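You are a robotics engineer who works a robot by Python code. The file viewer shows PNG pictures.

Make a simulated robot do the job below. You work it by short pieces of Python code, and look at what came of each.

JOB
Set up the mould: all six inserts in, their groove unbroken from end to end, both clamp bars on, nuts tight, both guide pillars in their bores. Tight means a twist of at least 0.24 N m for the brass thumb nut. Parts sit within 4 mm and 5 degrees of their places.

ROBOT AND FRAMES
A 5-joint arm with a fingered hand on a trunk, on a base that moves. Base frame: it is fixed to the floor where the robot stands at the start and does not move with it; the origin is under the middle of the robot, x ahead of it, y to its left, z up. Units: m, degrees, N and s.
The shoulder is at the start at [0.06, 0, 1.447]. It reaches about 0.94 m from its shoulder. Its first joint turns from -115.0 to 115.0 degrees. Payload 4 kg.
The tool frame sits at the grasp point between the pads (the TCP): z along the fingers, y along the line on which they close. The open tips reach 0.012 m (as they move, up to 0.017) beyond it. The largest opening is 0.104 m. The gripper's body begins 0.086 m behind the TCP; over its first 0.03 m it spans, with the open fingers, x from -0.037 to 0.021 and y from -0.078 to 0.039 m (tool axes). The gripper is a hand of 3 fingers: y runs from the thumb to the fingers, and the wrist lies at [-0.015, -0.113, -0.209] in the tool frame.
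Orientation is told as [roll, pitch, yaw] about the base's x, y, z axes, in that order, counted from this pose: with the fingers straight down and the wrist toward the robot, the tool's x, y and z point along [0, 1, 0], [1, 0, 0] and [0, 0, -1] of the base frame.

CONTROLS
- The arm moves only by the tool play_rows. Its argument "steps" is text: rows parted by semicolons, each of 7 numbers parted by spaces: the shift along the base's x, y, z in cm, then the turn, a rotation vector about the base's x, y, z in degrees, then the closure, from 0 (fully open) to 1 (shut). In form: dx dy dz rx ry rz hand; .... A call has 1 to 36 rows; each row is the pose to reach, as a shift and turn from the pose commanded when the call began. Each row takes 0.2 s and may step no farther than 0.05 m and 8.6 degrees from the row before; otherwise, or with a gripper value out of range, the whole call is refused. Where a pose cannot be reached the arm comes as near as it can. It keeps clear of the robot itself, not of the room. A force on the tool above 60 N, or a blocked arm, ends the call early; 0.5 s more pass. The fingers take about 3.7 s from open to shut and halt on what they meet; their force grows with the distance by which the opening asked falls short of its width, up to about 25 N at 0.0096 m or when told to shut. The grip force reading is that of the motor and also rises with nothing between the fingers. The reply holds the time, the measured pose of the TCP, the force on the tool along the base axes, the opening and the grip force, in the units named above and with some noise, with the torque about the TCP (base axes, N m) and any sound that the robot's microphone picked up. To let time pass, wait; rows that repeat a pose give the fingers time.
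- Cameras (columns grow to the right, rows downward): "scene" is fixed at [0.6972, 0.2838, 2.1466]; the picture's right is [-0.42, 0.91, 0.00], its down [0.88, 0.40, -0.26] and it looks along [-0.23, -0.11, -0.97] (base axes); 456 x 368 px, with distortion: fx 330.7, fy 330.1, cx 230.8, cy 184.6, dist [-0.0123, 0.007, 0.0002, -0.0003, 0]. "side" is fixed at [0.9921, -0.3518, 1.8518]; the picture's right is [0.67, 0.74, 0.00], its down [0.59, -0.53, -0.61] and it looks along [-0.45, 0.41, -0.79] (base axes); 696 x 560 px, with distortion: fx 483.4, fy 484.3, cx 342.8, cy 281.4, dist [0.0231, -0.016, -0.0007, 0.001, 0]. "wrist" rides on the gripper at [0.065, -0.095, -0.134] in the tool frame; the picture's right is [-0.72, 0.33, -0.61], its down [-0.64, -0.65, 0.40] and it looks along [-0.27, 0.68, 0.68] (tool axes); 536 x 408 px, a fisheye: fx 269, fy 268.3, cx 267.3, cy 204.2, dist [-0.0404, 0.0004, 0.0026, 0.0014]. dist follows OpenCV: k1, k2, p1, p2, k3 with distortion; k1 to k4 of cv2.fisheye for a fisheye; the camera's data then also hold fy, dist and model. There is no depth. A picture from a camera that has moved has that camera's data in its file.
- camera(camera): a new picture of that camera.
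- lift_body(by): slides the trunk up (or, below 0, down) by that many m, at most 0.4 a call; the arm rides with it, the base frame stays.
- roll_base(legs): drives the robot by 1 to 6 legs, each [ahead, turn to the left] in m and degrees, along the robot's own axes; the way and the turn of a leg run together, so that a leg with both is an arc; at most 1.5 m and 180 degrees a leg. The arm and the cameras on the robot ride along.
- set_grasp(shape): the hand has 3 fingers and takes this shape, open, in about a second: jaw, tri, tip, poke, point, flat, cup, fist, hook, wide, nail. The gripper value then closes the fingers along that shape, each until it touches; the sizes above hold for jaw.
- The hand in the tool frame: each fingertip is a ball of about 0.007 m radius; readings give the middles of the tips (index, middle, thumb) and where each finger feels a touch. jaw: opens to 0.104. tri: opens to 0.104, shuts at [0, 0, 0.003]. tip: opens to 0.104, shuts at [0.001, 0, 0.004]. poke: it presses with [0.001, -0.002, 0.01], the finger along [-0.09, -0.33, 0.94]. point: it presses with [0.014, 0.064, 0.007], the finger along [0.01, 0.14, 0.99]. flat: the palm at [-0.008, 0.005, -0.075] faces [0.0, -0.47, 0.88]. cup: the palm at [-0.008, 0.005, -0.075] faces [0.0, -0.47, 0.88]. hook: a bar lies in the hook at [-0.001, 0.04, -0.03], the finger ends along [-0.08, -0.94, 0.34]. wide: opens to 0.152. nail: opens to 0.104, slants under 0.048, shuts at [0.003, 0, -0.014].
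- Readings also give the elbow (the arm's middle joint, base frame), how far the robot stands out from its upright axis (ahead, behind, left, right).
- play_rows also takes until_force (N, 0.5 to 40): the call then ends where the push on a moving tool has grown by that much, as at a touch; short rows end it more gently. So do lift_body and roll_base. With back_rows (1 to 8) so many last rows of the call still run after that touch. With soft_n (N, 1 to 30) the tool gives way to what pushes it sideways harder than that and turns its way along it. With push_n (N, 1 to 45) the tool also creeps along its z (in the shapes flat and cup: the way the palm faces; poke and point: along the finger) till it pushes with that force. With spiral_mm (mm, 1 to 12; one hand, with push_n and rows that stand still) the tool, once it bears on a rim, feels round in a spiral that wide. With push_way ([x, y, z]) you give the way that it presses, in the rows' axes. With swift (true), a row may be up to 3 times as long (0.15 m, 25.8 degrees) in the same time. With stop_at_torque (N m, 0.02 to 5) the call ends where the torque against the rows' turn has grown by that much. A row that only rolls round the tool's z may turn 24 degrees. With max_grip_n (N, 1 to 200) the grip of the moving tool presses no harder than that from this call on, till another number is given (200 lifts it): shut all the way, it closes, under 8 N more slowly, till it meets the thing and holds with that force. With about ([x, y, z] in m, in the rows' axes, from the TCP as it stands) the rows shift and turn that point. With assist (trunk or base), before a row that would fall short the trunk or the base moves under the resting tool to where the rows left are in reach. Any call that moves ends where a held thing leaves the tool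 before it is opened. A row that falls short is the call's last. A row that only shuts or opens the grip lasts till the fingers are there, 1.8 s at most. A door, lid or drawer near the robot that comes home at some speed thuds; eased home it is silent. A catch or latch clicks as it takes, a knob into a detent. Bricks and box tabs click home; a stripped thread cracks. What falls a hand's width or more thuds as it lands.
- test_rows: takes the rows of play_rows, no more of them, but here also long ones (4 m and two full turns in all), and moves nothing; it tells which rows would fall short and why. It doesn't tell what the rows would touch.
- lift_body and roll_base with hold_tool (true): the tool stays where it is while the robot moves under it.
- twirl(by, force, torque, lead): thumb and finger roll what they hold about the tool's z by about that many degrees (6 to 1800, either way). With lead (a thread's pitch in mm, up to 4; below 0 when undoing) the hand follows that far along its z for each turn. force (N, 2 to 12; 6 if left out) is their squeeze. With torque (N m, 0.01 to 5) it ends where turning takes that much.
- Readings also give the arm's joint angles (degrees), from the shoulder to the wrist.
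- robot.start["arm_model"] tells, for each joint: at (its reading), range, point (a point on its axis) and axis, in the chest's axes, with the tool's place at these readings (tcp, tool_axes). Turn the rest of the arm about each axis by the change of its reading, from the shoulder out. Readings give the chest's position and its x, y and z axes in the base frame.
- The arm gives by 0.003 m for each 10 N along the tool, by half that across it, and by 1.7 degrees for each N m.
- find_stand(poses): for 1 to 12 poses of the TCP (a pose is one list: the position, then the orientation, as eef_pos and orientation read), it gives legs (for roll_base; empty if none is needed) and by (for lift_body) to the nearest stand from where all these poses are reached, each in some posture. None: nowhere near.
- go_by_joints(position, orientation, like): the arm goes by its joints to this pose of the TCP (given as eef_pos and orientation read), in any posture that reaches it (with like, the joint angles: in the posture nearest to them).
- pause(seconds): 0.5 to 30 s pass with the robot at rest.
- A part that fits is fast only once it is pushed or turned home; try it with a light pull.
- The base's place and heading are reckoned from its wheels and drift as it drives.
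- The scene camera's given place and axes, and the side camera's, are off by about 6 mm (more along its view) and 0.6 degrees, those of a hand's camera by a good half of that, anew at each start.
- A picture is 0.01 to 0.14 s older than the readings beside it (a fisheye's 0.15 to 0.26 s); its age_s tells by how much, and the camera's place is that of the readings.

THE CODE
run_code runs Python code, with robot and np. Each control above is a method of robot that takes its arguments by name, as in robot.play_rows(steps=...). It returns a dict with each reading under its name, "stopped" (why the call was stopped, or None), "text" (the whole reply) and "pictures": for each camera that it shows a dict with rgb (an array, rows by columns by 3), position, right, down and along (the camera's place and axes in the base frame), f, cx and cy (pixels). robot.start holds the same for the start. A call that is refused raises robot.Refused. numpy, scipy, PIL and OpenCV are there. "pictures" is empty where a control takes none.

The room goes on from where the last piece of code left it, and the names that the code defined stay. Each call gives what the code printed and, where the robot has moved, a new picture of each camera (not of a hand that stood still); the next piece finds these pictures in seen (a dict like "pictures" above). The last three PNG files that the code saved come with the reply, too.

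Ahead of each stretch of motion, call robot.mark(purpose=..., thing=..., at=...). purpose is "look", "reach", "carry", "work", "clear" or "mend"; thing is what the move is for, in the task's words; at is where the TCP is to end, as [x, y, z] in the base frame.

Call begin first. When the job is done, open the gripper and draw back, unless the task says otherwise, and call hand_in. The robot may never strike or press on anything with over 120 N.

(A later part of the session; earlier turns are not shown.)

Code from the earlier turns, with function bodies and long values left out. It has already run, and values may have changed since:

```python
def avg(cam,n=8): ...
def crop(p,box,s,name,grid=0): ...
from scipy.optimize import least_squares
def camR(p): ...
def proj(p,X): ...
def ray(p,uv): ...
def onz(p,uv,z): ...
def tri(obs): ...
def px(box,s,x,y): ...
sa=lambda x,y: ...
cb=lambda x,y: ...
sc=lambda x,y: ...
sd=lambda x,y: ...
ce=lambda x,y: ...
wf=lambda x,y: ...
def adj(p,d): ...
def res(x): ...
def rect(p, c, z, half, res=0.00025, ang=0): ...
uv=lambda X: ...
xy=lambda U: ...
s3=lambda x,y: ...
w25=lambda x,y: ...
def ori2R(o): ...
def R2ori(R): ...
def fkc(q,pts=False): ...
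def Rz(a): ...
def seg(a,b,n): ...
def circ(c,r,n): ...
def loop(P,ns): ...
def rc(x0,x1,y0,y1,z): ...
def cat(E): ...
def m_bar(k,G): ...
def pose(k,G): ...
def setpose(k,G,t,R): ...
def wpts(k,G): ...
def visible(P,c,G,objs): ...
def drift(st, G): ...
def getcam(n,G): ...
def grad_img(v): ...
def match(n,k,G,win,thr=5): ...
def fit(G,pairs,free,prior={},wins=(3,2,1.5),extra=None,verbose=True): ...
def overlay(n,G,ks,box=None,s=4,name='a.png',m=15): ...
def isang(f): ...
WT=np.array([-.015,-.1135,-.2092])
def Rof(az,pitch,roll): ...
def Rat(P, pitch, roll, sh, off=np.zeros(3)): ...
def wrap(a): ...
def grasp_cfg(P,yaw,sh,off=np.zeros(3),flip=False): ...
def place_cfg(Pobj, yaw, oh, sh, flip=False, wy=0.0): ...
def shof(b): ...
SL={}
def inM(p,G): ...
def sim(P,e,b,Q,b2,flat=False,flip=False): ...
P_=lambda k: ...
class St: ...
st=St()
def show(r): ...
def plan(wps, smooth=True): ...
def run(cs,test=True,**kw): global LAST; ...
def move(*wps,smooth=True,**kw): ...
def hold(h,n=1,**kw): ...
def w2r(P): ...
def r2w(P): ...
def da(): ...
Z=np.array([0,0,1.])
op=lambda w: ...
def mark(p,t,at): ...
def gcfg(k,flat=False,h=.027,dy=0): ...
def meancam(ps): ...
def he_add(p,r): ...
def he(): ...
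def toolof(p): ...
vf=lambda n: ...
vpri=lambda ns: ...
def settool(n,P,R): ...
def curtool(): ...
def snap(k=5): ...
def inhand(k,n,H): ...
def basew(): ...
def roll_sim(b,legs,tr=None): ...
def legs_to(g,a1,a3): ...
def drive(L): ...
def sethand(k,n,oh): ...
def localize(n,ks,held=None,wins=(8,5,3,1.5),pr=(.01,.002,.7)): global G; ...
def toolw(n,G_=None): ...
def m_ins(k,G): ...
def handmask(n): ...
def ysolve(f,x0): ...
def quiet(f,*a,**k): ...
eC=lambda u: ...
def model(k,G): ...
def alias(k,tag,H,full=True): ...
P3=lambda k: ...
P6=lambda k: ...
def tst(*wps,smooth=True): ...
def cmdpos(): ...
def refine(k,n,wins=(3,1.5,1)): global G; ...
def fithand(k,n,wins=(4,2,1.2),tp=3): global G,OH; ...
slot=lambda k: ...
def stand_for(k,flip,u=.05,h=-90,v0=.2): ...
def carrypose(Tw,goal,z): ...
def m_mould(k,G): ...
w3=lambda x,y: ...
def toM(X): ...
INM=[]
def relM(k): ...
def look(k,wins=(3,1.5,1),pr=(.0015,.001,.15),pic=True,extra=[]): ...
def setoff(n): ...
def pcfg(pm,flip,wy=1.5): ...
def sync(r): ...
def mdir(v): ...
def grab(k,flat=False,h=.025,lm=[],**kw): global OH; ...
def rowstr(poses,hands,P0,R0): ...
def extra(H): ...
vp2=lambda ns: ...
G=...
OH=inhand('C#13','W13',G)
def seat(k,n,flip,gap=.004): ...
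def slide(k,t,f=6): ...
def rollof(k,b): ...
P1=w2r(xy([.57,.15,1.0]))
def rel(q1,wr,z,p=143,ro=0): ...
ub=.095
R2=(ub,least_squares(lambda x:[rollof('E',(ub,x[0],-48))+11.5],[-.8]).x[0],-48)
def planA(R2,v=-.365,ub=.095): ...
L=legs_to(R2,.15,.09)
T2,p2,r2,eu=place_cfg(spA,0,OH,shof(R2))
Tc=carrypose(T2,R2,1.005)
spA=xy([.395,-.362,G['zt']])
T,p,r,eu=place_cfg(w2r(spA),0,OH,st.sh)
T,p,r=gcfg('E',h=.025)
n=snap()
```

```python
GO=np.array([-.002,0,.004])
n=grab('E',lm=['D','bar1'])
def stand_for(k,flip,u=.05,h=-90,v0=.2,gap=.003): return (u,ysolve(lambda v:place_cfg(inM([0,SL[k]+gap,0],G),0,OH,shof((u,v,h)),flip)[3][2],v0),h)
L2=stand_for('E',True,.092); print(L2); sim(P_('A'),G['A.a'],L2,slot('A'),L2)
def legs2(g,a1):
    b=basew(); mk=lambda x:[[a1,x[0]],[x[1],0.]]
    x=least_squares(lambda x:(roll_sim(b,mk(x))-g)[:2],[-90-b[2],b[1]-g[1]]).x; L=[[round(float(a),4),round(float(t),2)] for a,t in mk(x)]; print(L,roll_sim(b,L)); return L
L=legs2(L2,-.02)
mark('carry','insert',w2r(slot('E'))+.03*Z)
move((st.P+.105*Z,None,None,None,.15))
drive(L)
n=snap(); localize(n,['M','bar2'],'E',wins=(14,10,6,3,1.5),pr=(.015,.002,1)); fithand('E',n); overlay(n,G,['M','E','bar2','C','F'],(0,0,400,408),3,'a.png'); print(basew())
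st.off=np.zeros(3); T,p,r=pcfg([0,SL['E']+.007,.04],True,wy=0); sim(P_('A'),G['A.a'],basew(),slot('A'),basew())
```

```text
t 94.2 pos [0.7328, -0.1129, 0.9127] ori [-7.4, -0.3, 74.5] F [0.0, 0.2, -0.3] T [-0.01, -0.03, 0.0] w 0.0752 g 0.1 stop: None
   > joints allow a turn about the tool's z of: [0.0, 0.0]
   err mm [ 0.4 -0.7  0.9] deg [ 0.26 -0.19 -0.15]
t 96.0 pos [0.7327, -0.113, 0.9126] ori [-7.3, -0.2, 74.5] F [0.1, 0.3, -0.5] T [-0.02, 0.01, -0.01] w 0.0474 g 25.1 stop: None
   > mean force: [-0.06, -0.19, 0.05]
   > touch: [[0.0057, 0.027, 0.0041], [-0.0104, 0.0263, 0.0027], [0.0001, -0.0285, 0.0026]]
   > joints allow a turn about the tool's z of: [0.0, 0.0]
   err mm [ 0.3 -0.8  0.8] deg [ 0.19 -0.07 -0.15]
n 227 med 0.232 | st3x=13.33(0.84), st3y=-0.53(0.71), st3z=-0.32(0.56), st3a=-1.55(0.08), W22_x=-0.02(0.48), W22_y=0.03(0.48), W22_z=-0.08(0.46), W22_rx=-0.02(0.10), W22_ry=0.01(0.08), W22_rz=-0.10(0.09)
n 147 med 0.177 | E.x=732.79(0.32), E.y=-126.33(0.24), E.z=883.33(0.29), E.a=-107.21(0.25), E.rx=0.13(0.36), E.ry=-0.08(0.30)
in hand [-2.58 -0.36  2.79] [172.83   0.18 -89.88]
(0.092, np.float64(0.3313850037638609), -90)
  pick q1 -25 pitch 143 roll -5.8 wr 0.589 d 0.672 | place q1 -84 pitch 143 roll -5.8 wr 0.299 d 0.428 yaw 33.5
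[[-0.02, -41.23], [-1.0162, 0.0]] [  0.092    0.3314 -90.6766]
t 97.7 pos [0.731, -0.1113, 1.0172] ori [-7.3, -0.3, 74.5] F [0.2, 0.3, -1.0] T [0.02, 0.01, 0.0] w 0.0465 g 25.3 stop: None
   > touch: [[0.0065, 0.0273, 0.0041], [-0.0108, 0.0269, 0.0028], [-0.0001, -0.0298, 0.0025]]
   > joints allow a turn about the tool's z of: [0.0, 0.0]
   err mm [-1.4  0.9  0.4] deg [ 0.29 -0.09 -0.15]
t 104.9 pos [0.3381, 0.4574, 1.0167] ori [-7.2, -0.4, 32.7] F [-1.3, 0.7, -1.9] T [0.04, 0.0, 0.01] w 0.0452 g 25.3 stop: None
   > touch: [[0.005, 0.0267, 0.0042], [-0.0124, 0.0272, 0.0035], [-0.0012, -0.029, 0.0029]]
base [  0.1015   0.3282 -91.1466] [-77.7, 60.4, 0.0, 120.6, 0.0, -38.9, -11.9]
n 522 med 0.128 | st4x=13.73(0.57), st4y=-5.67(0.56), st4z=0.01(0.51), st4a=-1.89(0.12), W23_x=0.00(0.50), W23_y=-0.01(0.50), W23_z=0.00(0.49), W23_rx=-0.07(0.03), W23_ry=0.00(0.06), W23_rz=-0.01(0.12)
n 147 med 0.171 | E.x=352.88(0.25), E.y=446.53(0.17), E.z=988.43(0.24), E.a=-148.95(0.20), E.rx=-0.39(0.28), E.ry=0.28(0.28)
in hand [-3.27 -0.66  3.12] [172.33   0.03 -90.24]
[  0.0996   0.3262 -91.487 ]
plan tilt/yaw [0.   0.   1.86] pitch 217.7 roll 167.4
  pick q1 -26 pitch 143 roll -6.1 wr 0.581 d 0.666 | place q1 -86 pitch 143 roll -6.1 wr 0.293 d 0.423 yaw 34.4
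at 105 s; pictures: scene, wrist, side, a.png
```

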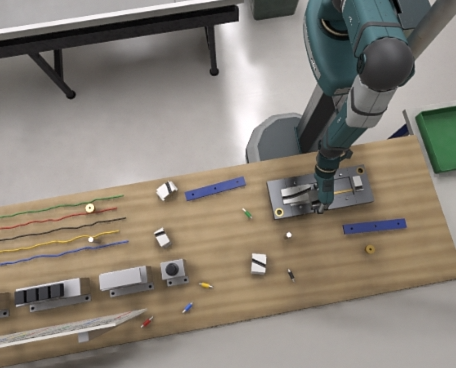

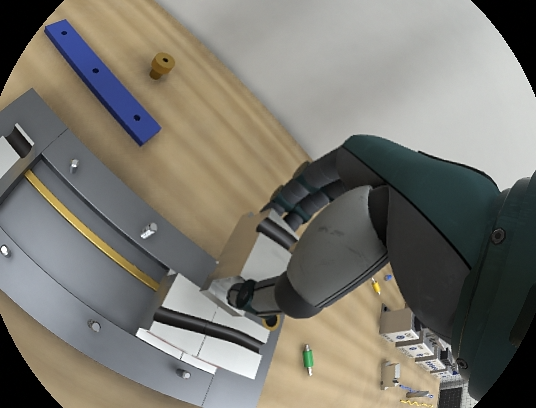

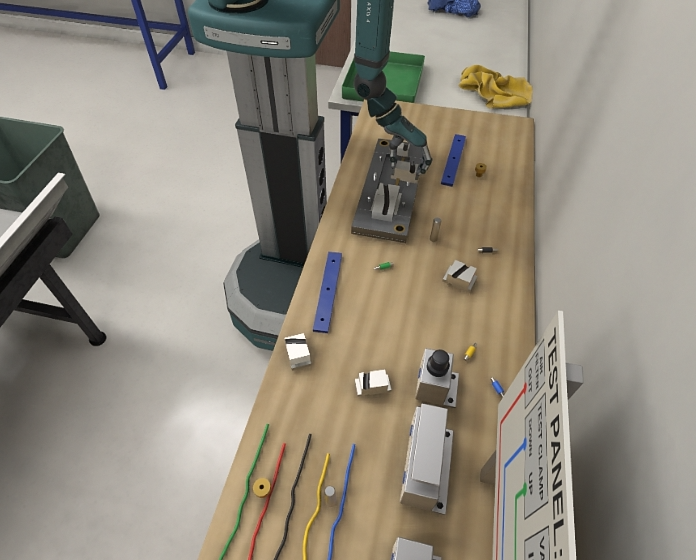

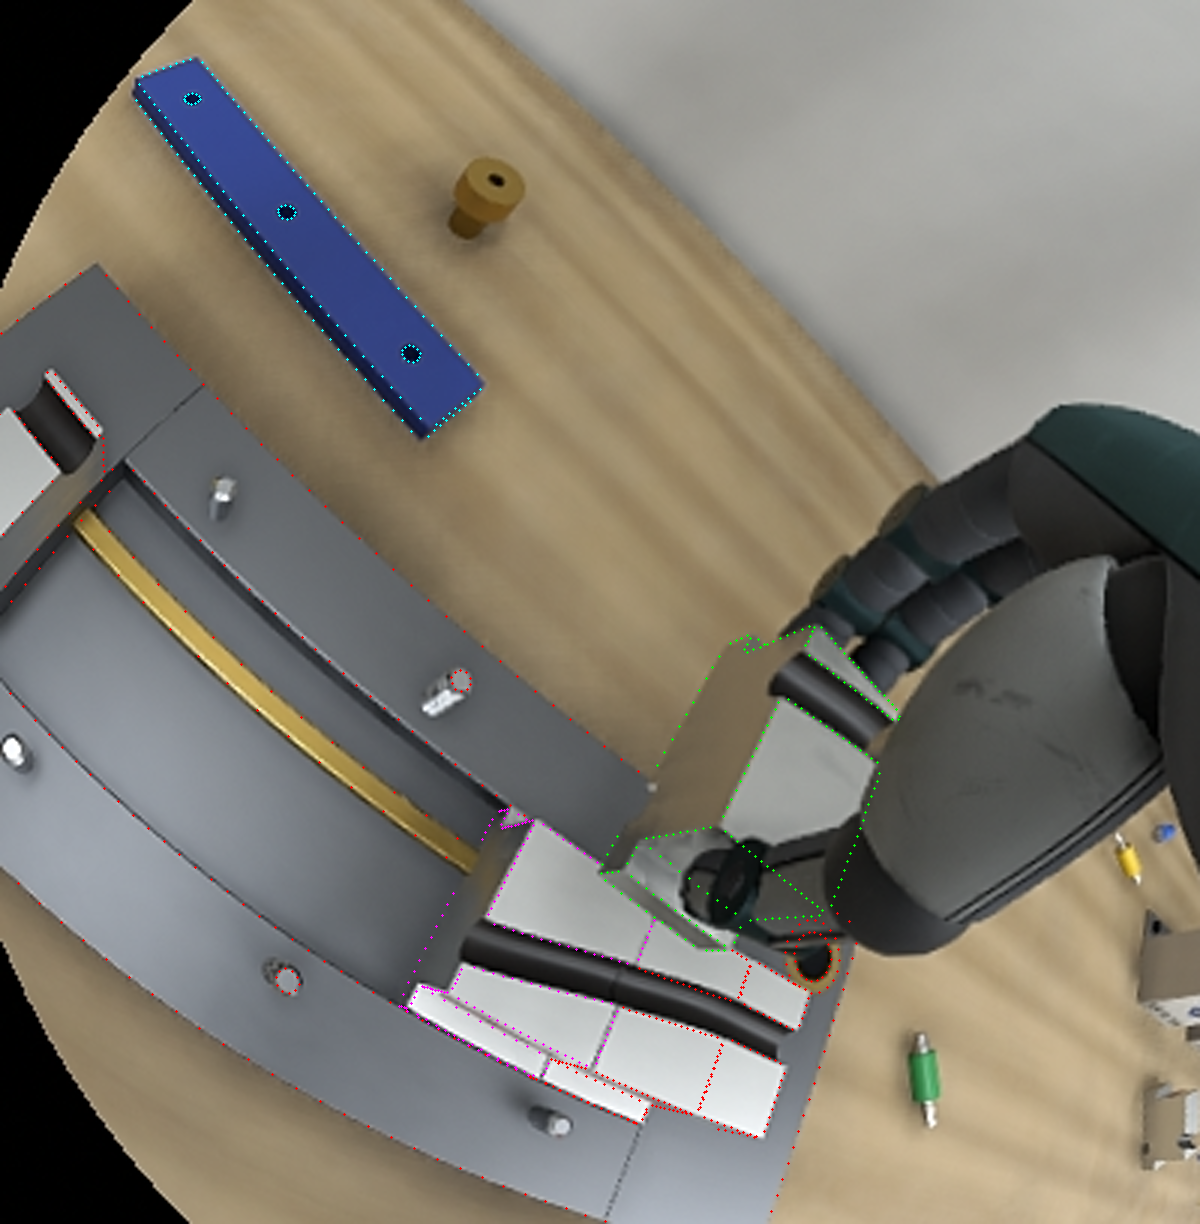

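```python
G=fit(G,[(n,'C'),(n,'F')],['C.x','C.y','F.x','F.y'],wins=(2,1)); print(relM('C')[0],relM('F')[0])
T,p,r=pcfg([0,SL['E']+.006,.035],True)
move((T+.02*Z,p,r,None,.2),(T,None,None,None,.1))
n,t,e=look('E',wins=(8,5,3,1.5,1),pr=(.005,.002,.3),pic=False)
setoff(n); T,p,r=pcfg([0,SL['E']+.004,.004],True)
move((T+.026*Z,p,r,None,.04),(T,None,None,None,.07))
n,t,e=look('E')
if abs(t[0])<.002 and abs(e[2])<2: n,t,e=seat('E',n,True,.0035)
```

```text
n 308 med 0.263 | C.x=321.24(0.10), C.y=419.21(0.09), F.x=346.43(0.13), F.y=383.22(0.14)
[ 0.0002 -0.0615 -0.011 ] [ 0.     -0.1054 -0.0116]
plan tilt/yaw [-1.15  0.18  0.48] pitch 217.7 roll 169.3
t 111.2 pos [0.284, 0.4588, 0.975] ori [-6.6, -0.2, -142.7] F [0.9, -0.2, -2.4] T [0.01, 0.0, -0.01] w 0.045 g 25.1 stop: None
   > touch: [[0.0068, 0.0272, 0.0038], [-0.0111, 0.027, 0.0044], [-0.0011, -0.0289, 0.0026]]
   > joints allow a turn about the tool's z of: [0.0, 0.0]
   err mm [ 1.1  0.  -0.4] deg [ 0.08  0.02 -0.04]
n 401 med 0.13 | st4x=12.69(0.54), st4y=-3.27(0.59), st4z=-0.10(0.52), st4a=-1.75(0.11), W24_x=-0.01(0.50), W24_y=0.02(0.50), W24_z=-0.01(0.49), W24_rx=-0.02(0.06), W24_ry=-0.01(0.07), W24_rz=0.02(0.11)
n 144 med 0.169 | E.x=294.29(0.31), E.y=458.56(0.13), E.z=945.93(0.29), E.a=36.26(0.17), E.rx=-0.77(0.22), E.ry=0.14(0.29)
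in hand [-3.21 -0.53  3.53] [172.69   0.   -90.67]
E in mould mm [  0.85 -13.79  34.24] slot y -22.1 deg [-0.77  0.14  1.05]
off [-0.6  0.   0.2]
plan tilt/yaw [-0.84  0.13  0.35] pitch 217.7 roll 169.4
t 112.7 pos [0.2862, 0.4545, 0.9447] ori [-6.7, -0.2, -143.1] F [0.2, 0.3, -2.5] T [-0.03, 0.0, -0.01] w 0.045 g 25.0 stop: None
   > touch: [[0.006, 0.0267, 0.0044], [-0.011, 0.0266, 0.0042], [-0.001, -0.0286, 0.0034]]
   > joints allow a turn about the tool's z of: [0.0, 0.0]
   err mm [ 1.4 -0.3 -0.5] deg [0.19 0.12 0.22]
n 386 med 0.14 | st4x=11.71(0.50), st4y=-4.12(0.53), st4z=-0.77(0.47), st4a=-1.75(0.09), W25_x=-0.11(0.47), W25_y=-0.09(0.48), W25_z=-0.19(0.45), W25_rx=0.00(0.05), W25_ry=0.07(0.06), W25_rz=0.01(0.09)
n 129 med 0.166 | E.x=295.28(0.30), E.y=453.54(0.19), E.z=915.20(0.27), E.a=35.55(0.20), E.rx=-0.70(0.32), E.ry=-0.06(0.29)
in hand [-3.07 -0.73  3.29] [172.67   0.26 -90.53]
E in mould mm [ -1.23 -18.47   3.51] slot y -22.1 deg [-0.7  -0.06  0.35]
off [-0.5  0.3  0.3]
plan tilt/yaw [-0.7   0.11  0.3 ] pitch 217.9 roll 169.2
t 115.0 pos [0.2873, 0.4551, 0.9303] ori [-6.7, -0.2, -143.1] F [-1.2, -1.8, -0.8] T [0.0, 0.04, -0.01] w 0.045 g 25.1 stop: stopped in row 8: the force on the tool changed by as much as was asked; the commanded pose now lies on the row's line, as far along as the tool got
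   > touch: [[0.0054, 0.0274, 0.0042], [-0.0105, 0.027, 0.0032], [-0.0008, -0.0288, 0.0029]]
   > joints allow a turn about the tool's z of: [0.0, 0.0]
   > stopped in row 8: the force on the tool changed by as much as was asked; the commanded pose now lies on the row's line, as far along as the tool got
n 375 med 0.129 | st4x=12.31(0.51), st4y=-3.91(0.54), st4z=-0.02(0.52), st4a=-1.82(0.09), W26_x=0.04(0.49), W26_y=0.01(0.49), W26_z=-0.00(0.49), W26_rx=-0.06(0.05), W26_ry=0.03(0.06), W26_rz=-0.04(0.09)
n 98 med 0.153 | E.x=296.92(0.43), E.y=454.01(0.38), E.z=901.03(0.34), E.a=35.50(0.37), E.rx=-0.32(0.54), E.ry=-0.02(0.38)
in hand [-2.84 -0.66  3.11] [173.     0.21 -90.48]
E in mould mm [  0.37 -19.02 -10.66] slot y -22.1 deg [-0.32 -0.02  0.3 ]
at 115 s; pictures: scene, wrist, side, a.png
```

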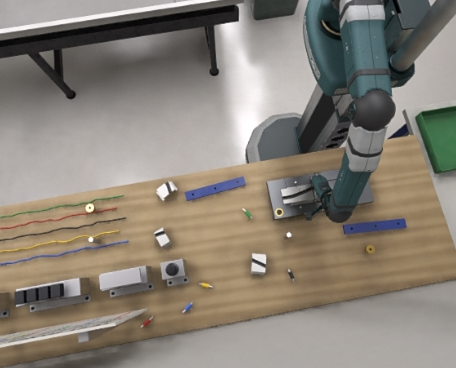

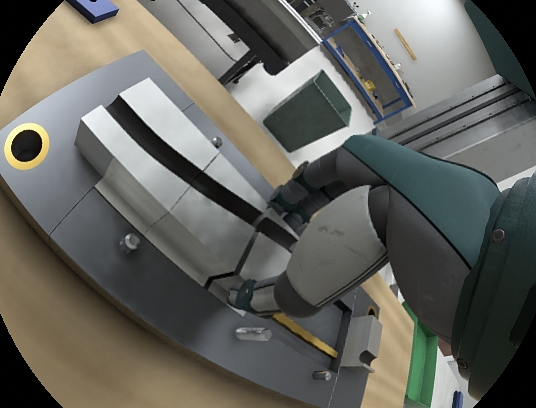

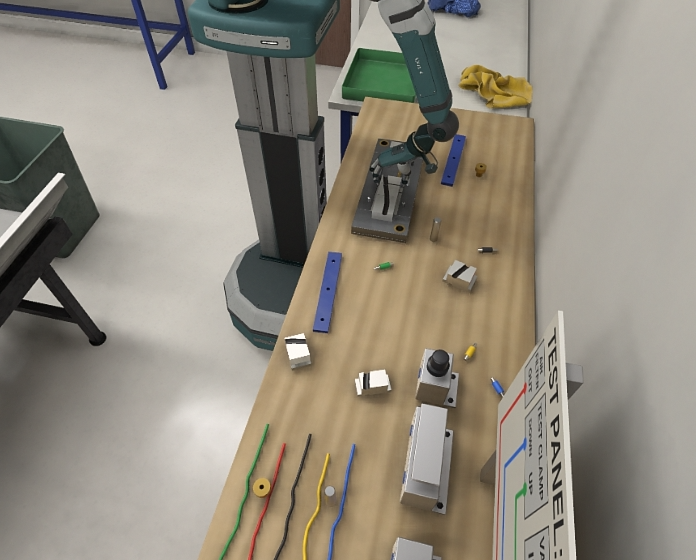

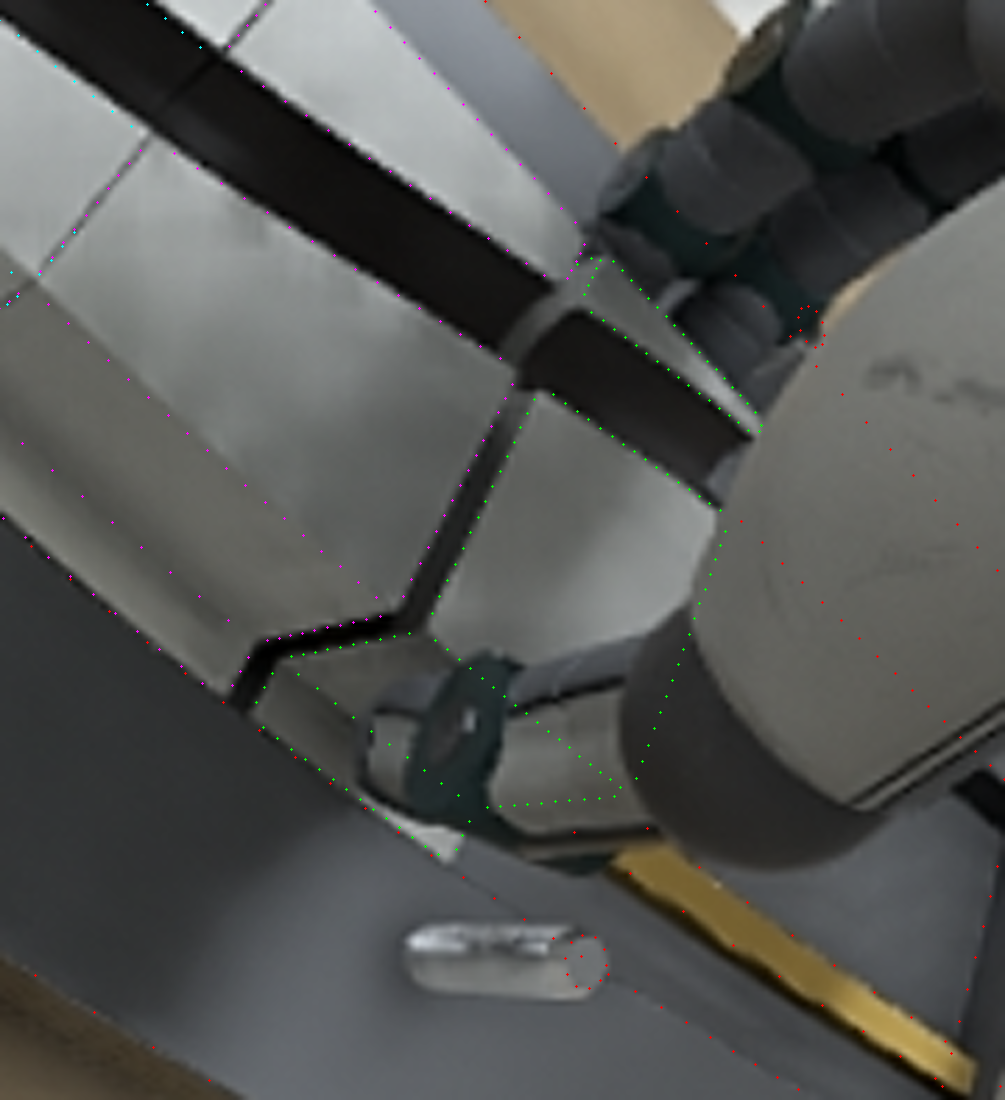

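```python
def slide(k,t,f=5,over=.003):
    d=SL[k]-t[1]; mark('work','insert',st.P+mdir([0,d,0]))
    move((st.P+mdir([0,d-over,0]),None,None,None,.007),until_force=f,smooth=False)
    return look(k,wins=(4,2,1),pr=(.002,.002,.15))
n,t,e=slide('E',t)
assert abs(t[1]-SL['E'])<.001
INM.append('E'); mark('clear','insert',st.P+.06*Z)
hold(op(.063))
GO=np.array([-.0015,0,.004])
T,p,r=gcfg('A',h=.025); print(T,p,r)
mark('reach','insert',T)
P1=w2r(xy([.48,-.08,1.01]))
move((st.P+.055*Z,None,None,None,.15),(P1,(st.pitch+p)/2,(st.roll+r)/2,op(.078),.2),(T+.08*Z,p,r,None,.2),(T+.04*Z,None,None,None,.12))
n=snap(); localize(n,['A','D','bar1'],wins=(6,3,1.5),pr=(.004,.002,.2)); refine('A',n); overlay(n,G,['A','D','bar1'],(0,0,400,408),3,'b.png')
```

```text
t 116.7 pos [0.2886, 0.4514, 0.9308] ori [-6.8, -0.4, -143.9] F [-2.3, 3.4, -2.0] T [0.02, 0.0, -0.07] w 0.0448 g 25.3 stop: stopped in row 5: the force on the tool changed by as much as was asked; the commanded pose now lies on the row's line, as far along as the tool got
   > touch: [[0.0062, 0.027, 0.0047], [-0.0122, 0.0269, 0.0042], [-0.0014, -0.0284, 0.0028]]
   > joints allow a turn about the tool's z of: [0.0, 0.0]
   > stopped in row 5: the force on the tool changed by as much as was asked; the commanded pose now lies on the row's line, as far along as the tool got
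n 385 med 0.138 | st4x=12.68(0.51), st4y=-3.75(0.54), st4z=-0.31(0.51), st4a=-1.77(0.09), W27_x=0.02(0.49), W27_y=0.01(0.49), W27_z=-0.02(0.49), W27_rx=-0.04(0.05), W27_ry=0.02(0.06), W27_rz=0.03(0.09)
n 90 med 0.219 | E.x=299.62(0.66), E.y=449.78(0.86), E.z=900.76(0.36), E.a=36.17(0.77), E.rx=-0.98(1.15), E.ry=0.31(0.50)
in hand [-2.97 -0.58  3.37] [172.26  -0.08 -91.79]
E in mould mm [  0.14 -24.03 -10.93] slot y -22.1 deg [-0.98  0.31  0.96]
Traceback (most recent call last):
  File "code43", line 7, in <module>
    assert abs(t[1]-SL['E'])<.001
           ^^^^^^^^^^^^^^^^^^^^^^
AssertionError
at 117 s; pictures: scene, wrist, side, a.png
```

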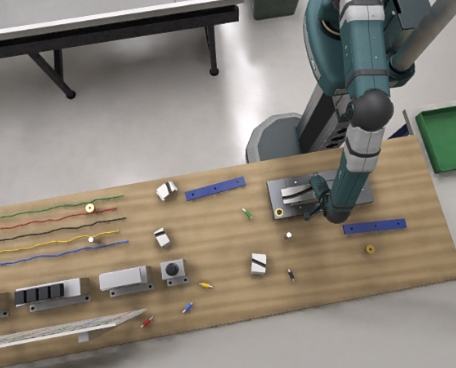

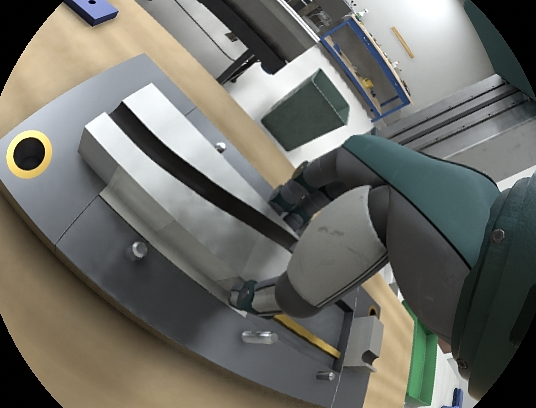

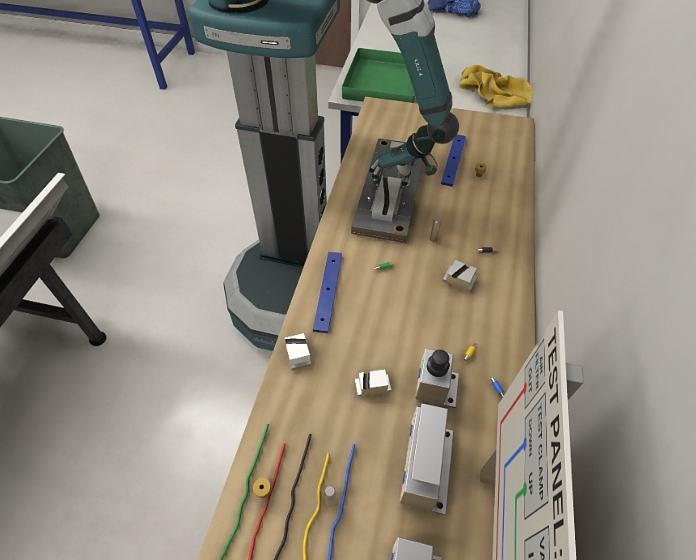

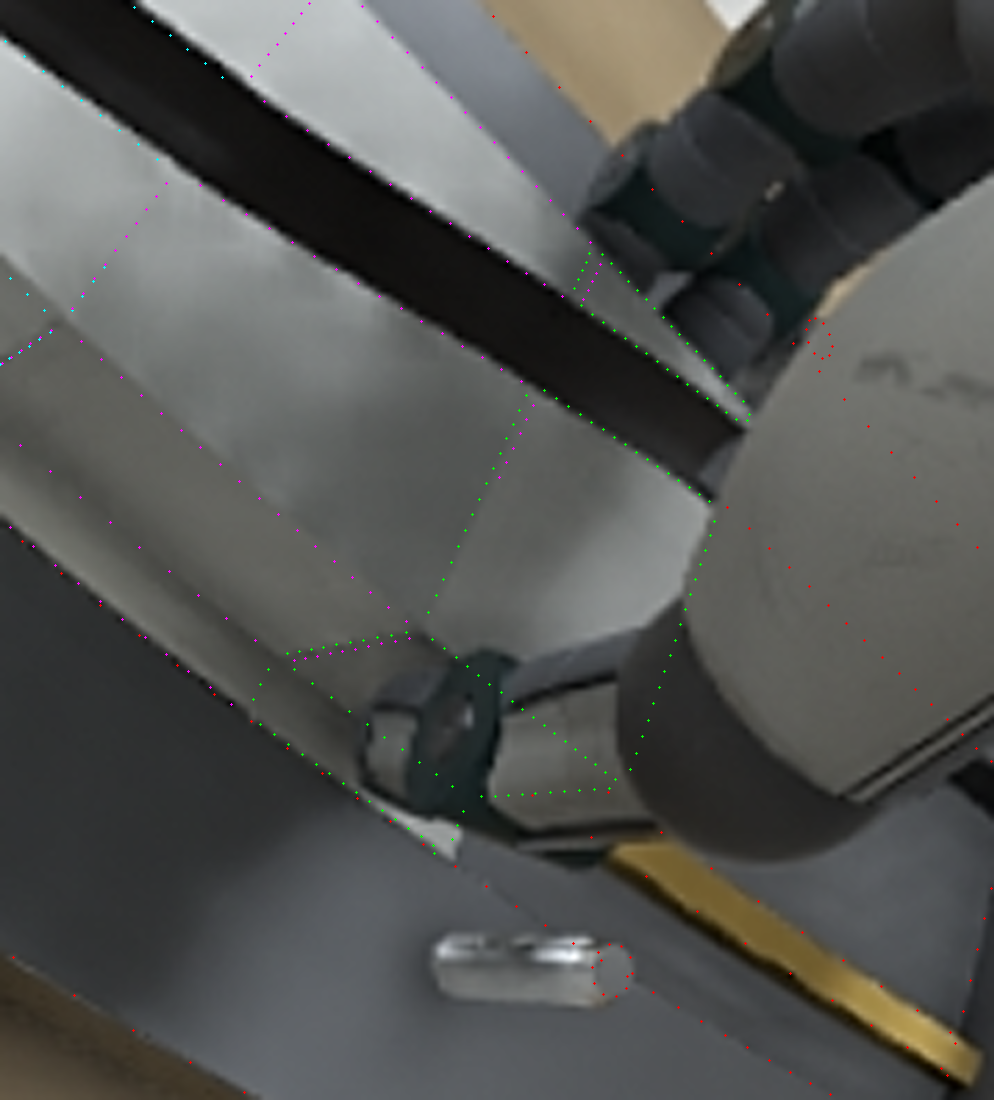

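```python
def putM(k): setpose(k,G,inM([0,SL[k],-.011],G),Rz(G['M.a']))
for k in 'FCE': putM(k)
INM.append('E'); mark('clear','insert',st.P+.06*Z)
hold(op(.063))
GO=np.array([-.0015,0,.004])
T,p,r=gcfg('A',h=.025); print(T,p,r)
mark('reach','insert',T)
P1=w2r(xy([.48,-.08,1.01]))
move((st.P+.055*Z,None,None,None,.15),(P1,(st.pitch+p)/2,(st.roll+r)/2,op(.078),.2),(T+.08*Z,p,r,None,.2),(T+.04*Z,None,None,None,.12))
n=snap(); localize(n,['A','D','bar1'],wins=(6,3,1.5),pr=(.004,.002,.2)); refine('A',n); overlay(n,G,['A','D','bar1'],(0,0,400,408),3,'b.png')
```

```text
t 118.2 pos [0.2889, 0.451, 0.9307] ori [-6.8, -0.3, -143.9] F [-0.2, 0.8, -0.1] T [0.03, -0.02, 0.01] w 0.0656 g 0.0 stop: None
   > mean force: [-1.28, 1.37, -0.4]
   > joints allow a turn about the tool's z of: [0.0, 0.0]
   err mm [-0.2  0.4  1.4] deg [ 0.11 -0.04 -0.06]
[ 0.5354 -0.0575  0.9116] 142.8357289202917 -6.249457634559178
t 125.9 pos [0.5352, -0.0577, 0.959] ori [-3.7, -0.2, -23.9] F [0.0, 0.3, -0.3] T [0.01, 0.01, 0.0] w 0.079 g 0.1 stop: None
   > joints allow a turn about the tool's z of: [0.0, 0.0]
   err mm [-0.2 -0.2  0.8] deg [-0.02 -0.21 -0.08]
t 126.5 pos [0.5346, -0.0574, 0.952] ori [-3.7, -0.2, -23.9] F [0.8, 1.4, 0.4] T [0.0, 0.03, 0.01] w 0.079 g 0.1 stop: None
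   > joints allow a turn about the tool's z of: [0.0, 0.0]
   err mm [-0.8  0.1  0.4] deg [-0.02 -0.21 -0.08]
n 440 med 0.168 | st4x=13.52(0.94), st4y=-5.06(0.69), st4z=-0.32(0.56), st4a=-1.90(0.10), W28_x=0.01(0.50), W28_y=-0.02(0.50), W28_z=-0.02(0.49), W28_rx=0.13(0.10), W28_ry=-0.03(0.07), W28_rz=-0.05(0.10)
n 170 med 0.218 | A.x=530.83(0.07), A.y=-70.26(0.08), A.a=-25.82(0.15)
at 126 s; pictures: scene, wrist, side, b.png
```

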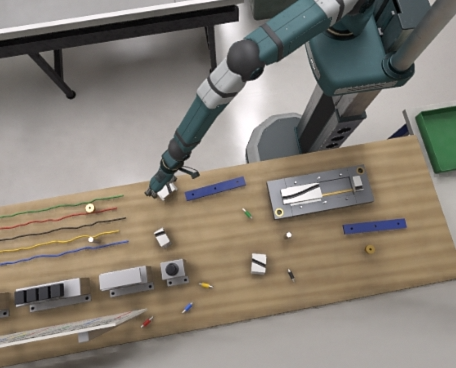

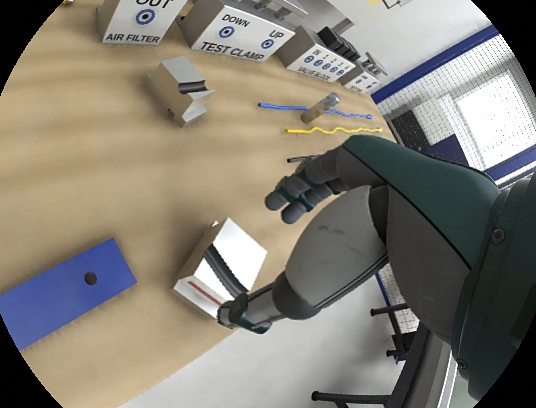

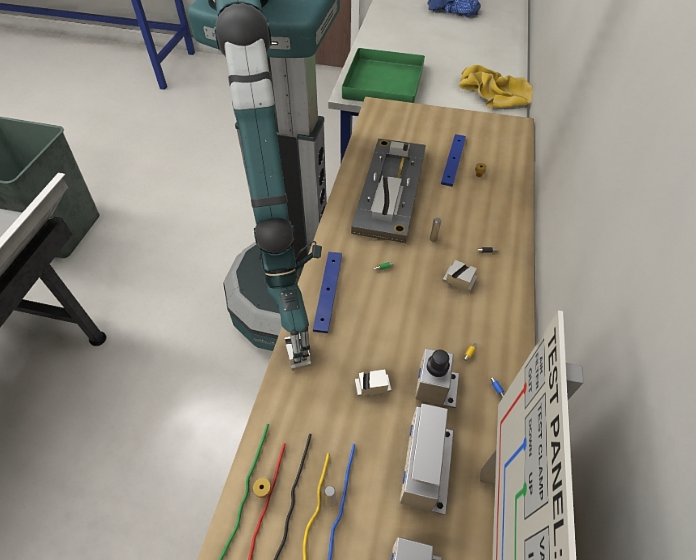

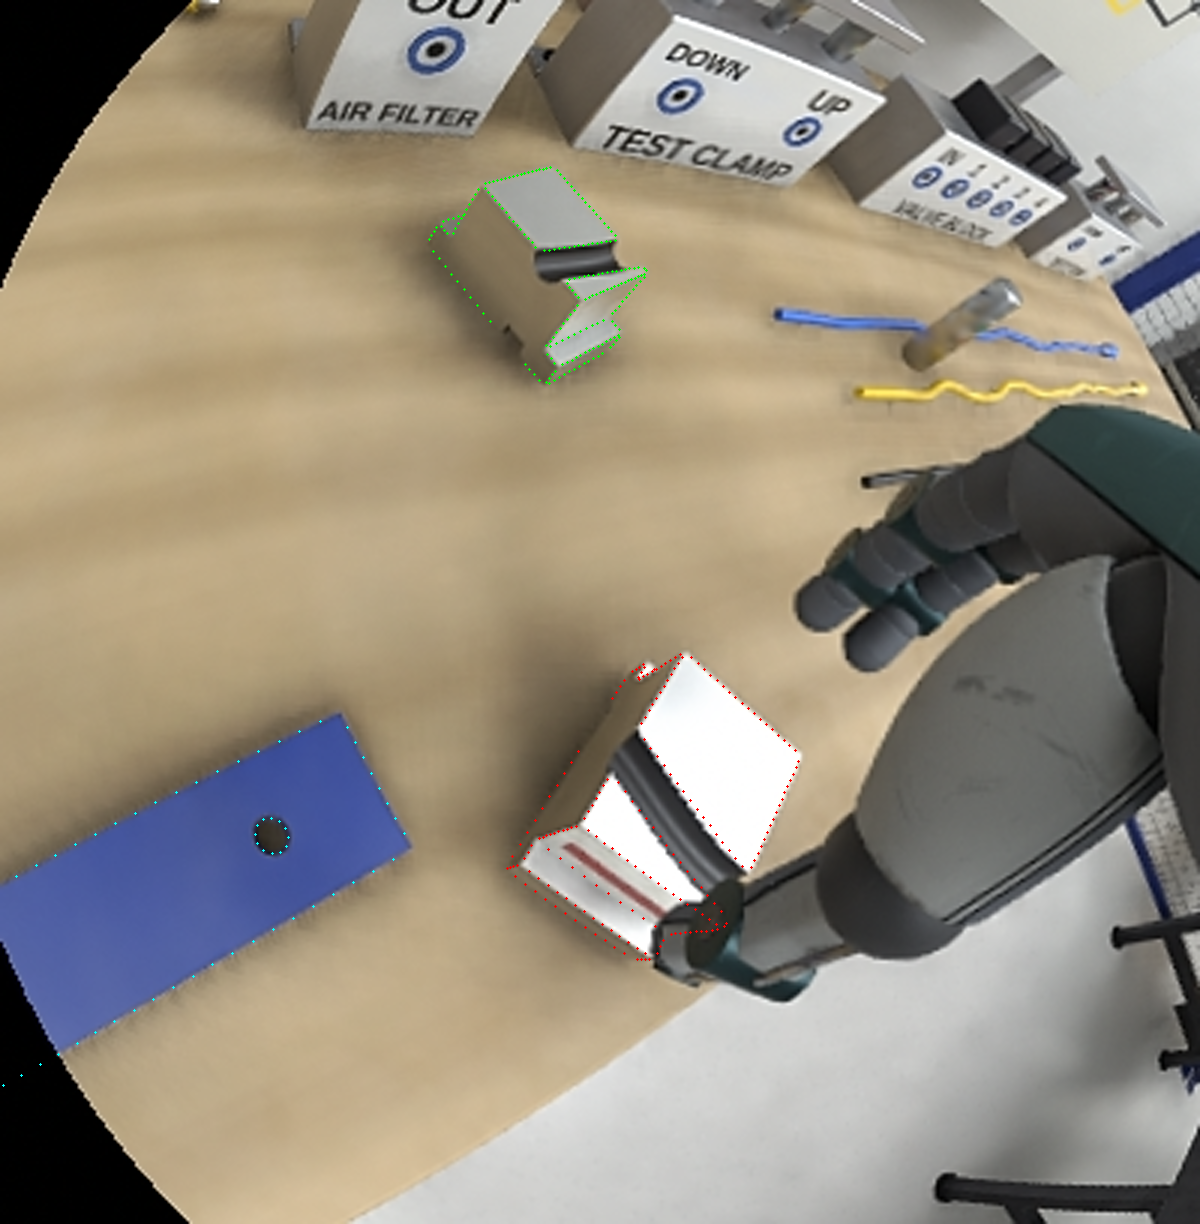

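```python
def grab(k,flat=False,h=.025,lm=[],dy=0,**kw):
    global OH
    T,p,r=gcfg(k,flat,h,dy); move((T,p,r,None,.08)); hold(1,1,**kw)
    n=snap(); 
    if lm: localize(n,lm,wins=(3,1.5),pr=(.0015,.001,.1))
    OH=inhand(k,n,G); fithand(k,n); return n
n=grab('A',h=.027,lm=['D','bar1'],dy=.005)
st.off=np.zeros(3)
T,p,r=pcfg([0,SL['A']+.008,.005],False)
mark('carry','insert',T-.016*Z)
move((st.P+.075*Z,None,None,None,.15),(w2r(xy([.5,-.02,.995])),None,None,None,.22),(T+.045*Z,p,r,None,.2),(T+.025*Z,None,None,None,.07),(T,None,None,None,.07))
n,t,e=look('A',wins=(8,5,3,1.5,1),pr=(.005,.002,.3))
if abs(t[0])<.003 and abs(e[2])<2: n,t,e=seat('A',n,False,.004)
```

```text
t 127.8 pos [0.5387, -0.0525, 0.9122] ori [-3.6, 0.0, -23.7] F [-0.4, 0.2, 0.3] T [0.01, 0.01, 0.01] w 0.079 g 0.0 stop: None
   > joints allow a turn about the tool's z of: [0.0, 0.0]
   err mm [ 1.1 -1.3 -1.4] deg [-0.26  0.12  0.22]
t 130.1 pos [0.5391, -0.0526, 0.9121] ori [-3.6, 0.0, -23.7] F [-0.6, -0.6, 0.5] T [-0.04, 0.04, 0.04] w 0.046 g 25.6 stop: None
   > mean force: [-0.03, -0.18, 0.04]
   > touch: [[0.0061, 0.0262, 0.0043], [-0.0115, 0.0263, 0.0034], [-0.0004, -0.0299, 0.0034]]
   > joints allow a turn about the tool's z of: [0.0, 0.0]
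   err mm [ 1.5 -1.4 -1.5] deg [-0.26  0.12  0.22]
n 258 med 0.143 | st4x=13.56(0.70), st4y=-4.36(0.60), st4z=-0.41(0.53), st4a=-1.88(0.07), W29_x=0.00(0.48), W29_y=0.08(0.48), W29_z=-0.10(0.45), W29_rx=0.03(0.10), W29_ry=0.08(0.09), W29_rz=0.02(0.08)
n 129 med 0.156 | A.x=529.84(0.20), A.y=-70.06(0.26), A.z=882.84(0.32), A.a=-25.53(0.16), A.rx=-0.33(0.28), A.ry=-0.29(0.28)
in hand [-7.16 -1.74  3.82] [-176.87    0.38   89.89]
plan tilt/yaw [ 0.1  -0.01  0.03] pitch 143.3 roll -5.1
t 134.9 pos [0.2542, 0.5009, 0.9465] ori [-3.0, 0.3, 37.0] F [0.4, 0.1, -1.7] T [-0.01, -0.01, -0.04] w 0.0449 g 25.2 stop: None
   > touch: [[0.0063, 0.026, 0.0043], [-0.011, 0.0263, 0.004], [-0.0011, -0.0295, 0.0024]]
   > joints allow a turn about the tool's z of: [0.0, 0.0]
   err mm [-0.4  1.8 -0. ] deg [ 0.07 -0.04  0.02]
n 398 med 0.147 | st4x=14.59(0.53), st4y=-6.10(0.60), st4z=0.64(0.51), st4a=-1.84(0.11), W30_x=0.01(0.50), W30_y=-0.02(0.50), W30_z=0.04(0.49), W30_rx=0.05(0.05), W30_ry=0.04(0.06), W30_rz=0.00(0.11)
n 132 med 0.175 | A.x=272.59(0.24), A.y=488.24(0.15), A.z=917.24(0.29), A.a=35.50(0.16), A.rx=1.37(0.26), A.ry=-0.18(0.26)
in hand [-7.6  -1.8   4.29] [-175.67    0.53   89.69]
A in mould mm [ 0.23 22.97  5.56] slot y 15.9 deg [ 1.37 -0.18  0.29]
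off [ 0.3 -1.   0. ]
plan tilt/yaw [ 1.09 -0.09  0.31] pitch 143.3 roll -5.4
t 137.2 pos [0.257, 0.4979, 0.9319] ori [-3.2, 0.4, 36.9] F [0.3, 0.0, -1.5] T [0.01, -0.06, 0.01] w 0.0449 g 25.0 stop: stopped in row 9: the force on the tool changed by as much as was asked; the commanded pose now lies on the row's line, as far along as the tool got
   > touch: [[0.0057, 0.0266, 0.0035], [-0.011, 0.0263, 0.0051], [-0.0013, -0.03, 0.0026]]
   > joints allow a turn about the tool's z of: [0.0, 0.0]
   > stopped in row 9: the force on the tool changed by as much as was asked; the commanded pose now lies on the row's line, as far along as the tool got
n 388 med 0.139 | st4x=14.15(0.51), st4y=-5.86(0.55), st4z=-1.09(0.52), st4a=-1.87(0.09), W31_x=-0.03(0.49), W31_y=0.02(0.49), W31_z=-0.03(0.49), W31_rx=0.08(0.04), W31_ry=-0.01(0.06), W31_rz=-0.02(0.09)
n 109 med 0.16 | A.x=274.42(0.33), A.y=485.74(0.18), A.z=900.45(0.37), A.a=35.36(0.16), A.rx=0.18(0.30), A.ry=-0.42(0.34)
in hand [-7.56 -1.67  4.37] [-176.68    0.79   89.73]
A in mould mm [  0.28  19.87 -11.24] slot y 15.9 deg [ 0.18 -0.42  0.15]
at 137 s; pictures: scene, wrist, side, a.png
```

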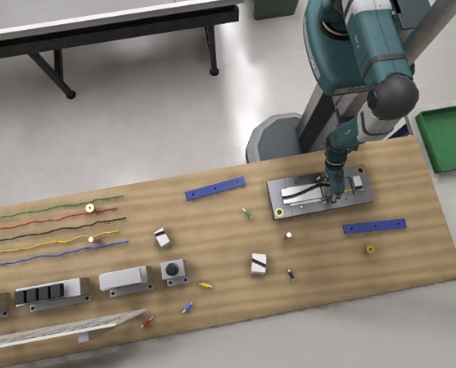

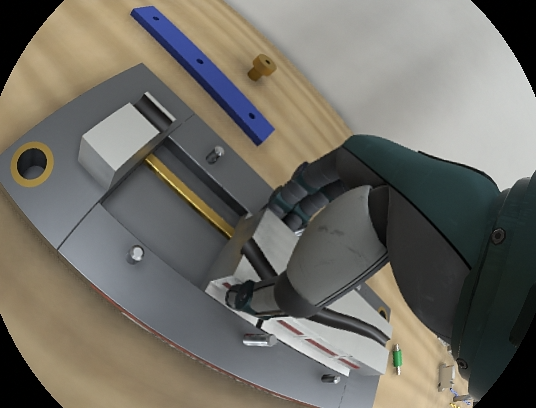

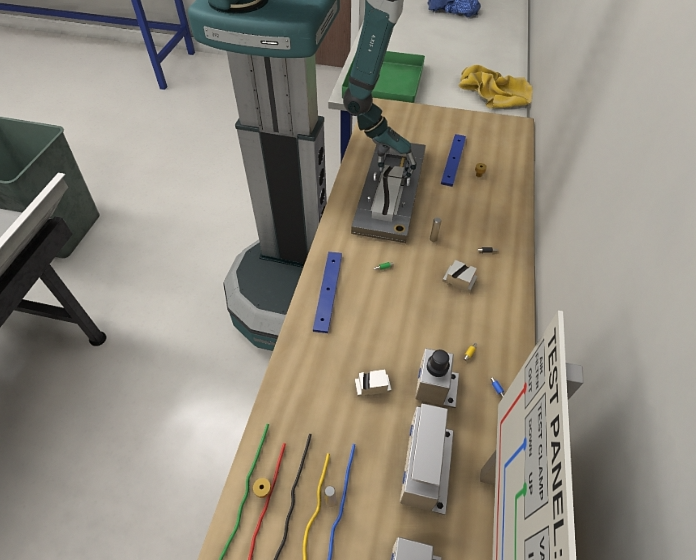

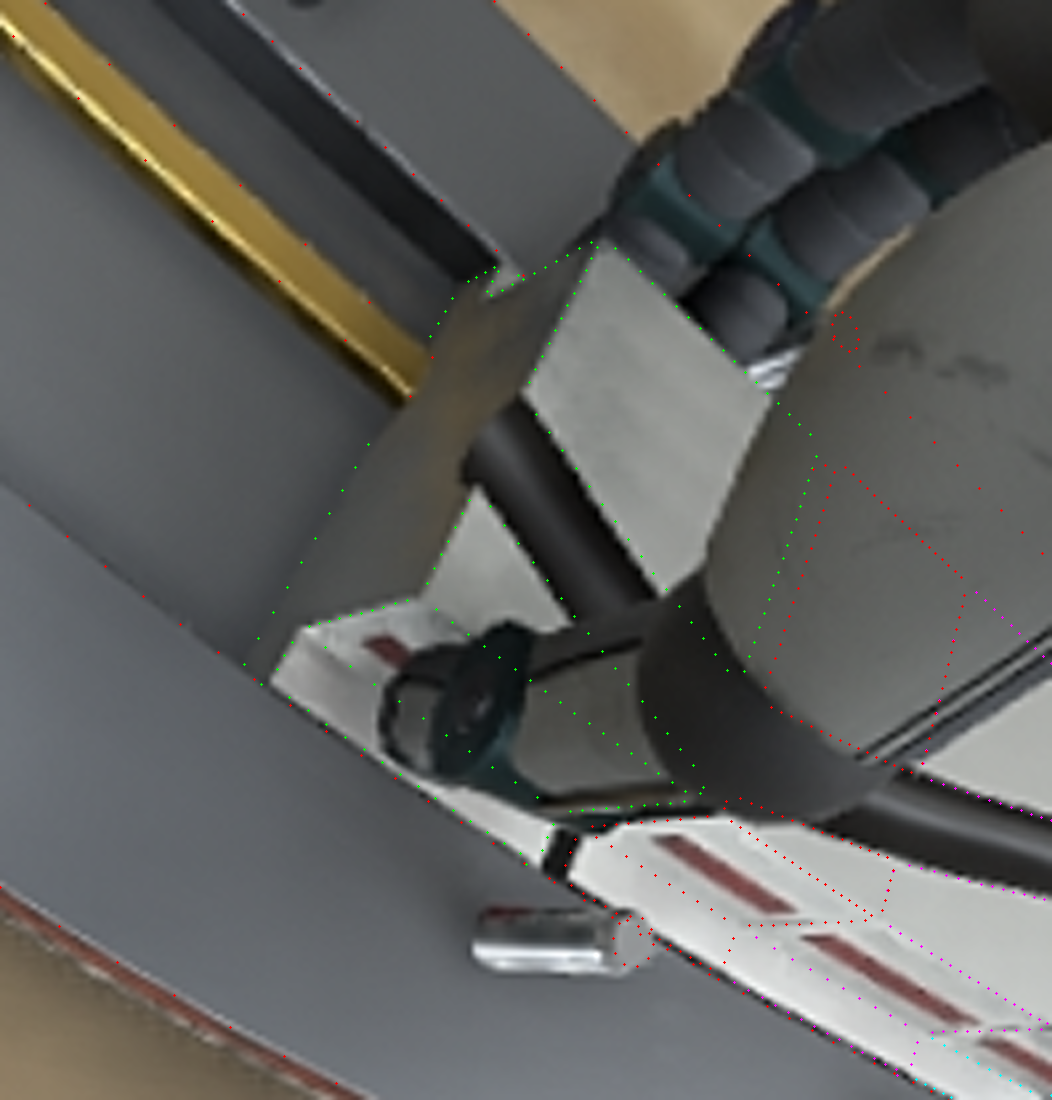

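```python
n,t,e=slide('A',t)
assert abs(t[1]-SL['A'])<.001
INM.append('A'); mark('clear','insert',st.P+.06*Z)
hold(op(.063))
ub=.09; R3=(ub,least_squares(lambda x:[rollof('D',(ub,x[0],-68))-12.5],[-.6]).x[0],-68); print(R3)
sim(P_('D'),G['D.a'],R3,slot('D'),(.08,.33,-90),flip=True)
def legs3(g,a3):
    b=basew(); mk=lambda x:[[x[0],x[1]],[a3,g[2]-b[2]-x[1]]]
    x=least_squares(lambda x:(roll_sim(b,mk(x))-g)[:2],[b[1]-g[1],0]).x; L=[[round(float(a),4),round(float(t),2)] for a,t in mk(x)]; print(L,roll_sim(b,L)); return L
L=legs3(R3,.04)
T2,p2,r2,_=grasp_cfg(P_('D')+.025*Z,G['D.a']-180,shof(R3),GO); Tc=carrypose(T2,R3,1.0); print(uv(r2w(Tc)))
move((st.P+.055*Z,None,None,None,.15),(Tc,p2,r2,op(.078),.2))
n=snap(); localize(n,['M','bar2'],wins=(4,2,1),pr=(.002,.002,.15)); G=fit(G,[(n,'A')],['A.x','A.y','A.a'],wins=(2,1)); print(relM('A')); overlay(n,G,['M','A','bar2'],(0,0,400,408),3,'b.png')
mark('reach','insert',w2r(T2))
drive(L)
n=snap(); localize(n,['D','bar1','B'],wins=(14,10,6,3,1.5),pr=(.015,.002,1)); overlay(n,G,['D','bar1','B','M'],(0,0,400,408),3,'c.png'); print(basew(),gcfg('D'))
```

```text
t 138.6 pos [0.2596, 0.4934, 0.931] ori [-3.2, 0.4, 36.0] F [-3.7, 3.4, -2.0] T [0.03, -0.02, 0.08] w 0.0449 g 25.0 stop: None
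   > touch: [[0.0069, 0.0262, 0.0042], [-0.0108, 0.0264, 0.0036], [-0.0001, -0.0304, 0.0036]]
   > joints allow a turn about the tool's z of: [0.0, 0.0]
   err mm [ 0.1  1.8 -0.1] deg [ 0.01 -0.    0.01]
n 391 med 0.156 | st4x=13.81(0.51), st4y=-5.03(0.55), st4z=-0.15(0.51), st4a=-1.87(0.09), W32_x=-0.02(0.49), W32_y=0.05(0.49), W32_z=-0.01(0.49), W32_rx=0.16(0.05), W32_ry=-0.01(0.06), W32_rz=0.01(0.09)
n 110 med 0.178 | A.x=277.01(0.33), A.y=482.26(0.19), A.z=900.65(0.36), A.a=35.07(0.17), A.rx=0.81(0.32), A.ry=-0.64(0.34)
in hand [-7.24 -1.59  4.64] [-176.12    1.     89.11]
A in mould mm [  0.4   15.54 -11.03] slot y 15.9 deg [ 0.81 -0.64 -0.13]
t 140.1 pos [0.261, 0.4936, 0.9324] ori [-3.2, 0.2, 35.9] F [0.2, 0.7, 0.6] T [-0.01, -0.03, -0.01] w 0.0656 g 0.0 stop: None
   > mean force: [-0.3, 1.0, -0.54]
   > joints allow a turn about the tool's z of: [0.0, 0.0]
   err mm [1.5 2.  1.3] deg [ 0.13 -0.17 -0.09]
(0.09, np.float64(-0.6502086576142748), -68)
  pick q1 -99 pitch 142 roll 12.5 wr 0.433 d 0.544 | place q1 -100 pitch 218 roll -167.5 wr 0.545 d 0.627 yaw 35.5
[[0.9377, 0.62], [0.04, 22.75]] [  0.09    -0.6502 -68.0001]
[0.6422 0.3662 0.9999]
t 142.4 pos [0.297, 0.6736, 0.9997] ori [7.6, 0.1, 34.8] F [-0.7, 0.3, 0.8] T [0.0, -0.02, 0.01] w 0.0794 g 0.0 stop: None
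   > joints allow a turn about the tool's z of: [0.0, 0.0]
   err mm [ 1.4 -0.  -0.3] deg [-0.06  0.08 -0.12]
n 206 med 0.12 | st4x=12.90(0.68), st4y=-5.70(0.63), st4z=-1.23(0.62), st4a=-1.92(0.10), W33_x=-0.06(0.49), W33_y=-0.04(0.49), W33_z=-0.08(0.49), W33_rx=-0.07(0.10), W33_ry=-0.00(0.10), W33_rz=-0.04(0.09)
Traceback (most recent call last):
  File "code46", line 14, in <module>
    n=snap(); localize(n,['M','bar2'],wins=(4,2,1),pr=(.002,.002,.15)); G=fit(G,[(n,'A')],['A.x','A.y','A.a'],wins=(2,1)); print(relM('A')); overlay(n,G,['M','A','bar2'],(0,0,400,408),3,'b.png')
                                                                          ~~~^^^^^^^^^^^^^^^^^^^^^^^^^^^^^^^^^^^^^^^^^^^^
  File "code8", line 102, in fit
    so=least_squares(rs,np.zeros(len(free)),max_nfev=25); r=rs(so.x,True); G.update(zip(free,x0+so.x*sc))
  File "code8", line 98, in rs
    r=np.concatenate([((proj(cs[n],ps[k][i])-u)*N).sum(1) for n,k,i,u,N,w in M])
ValueError: need at least one array to concatenate
at 142 s; pictures: scene, wrist, side, a.png
```

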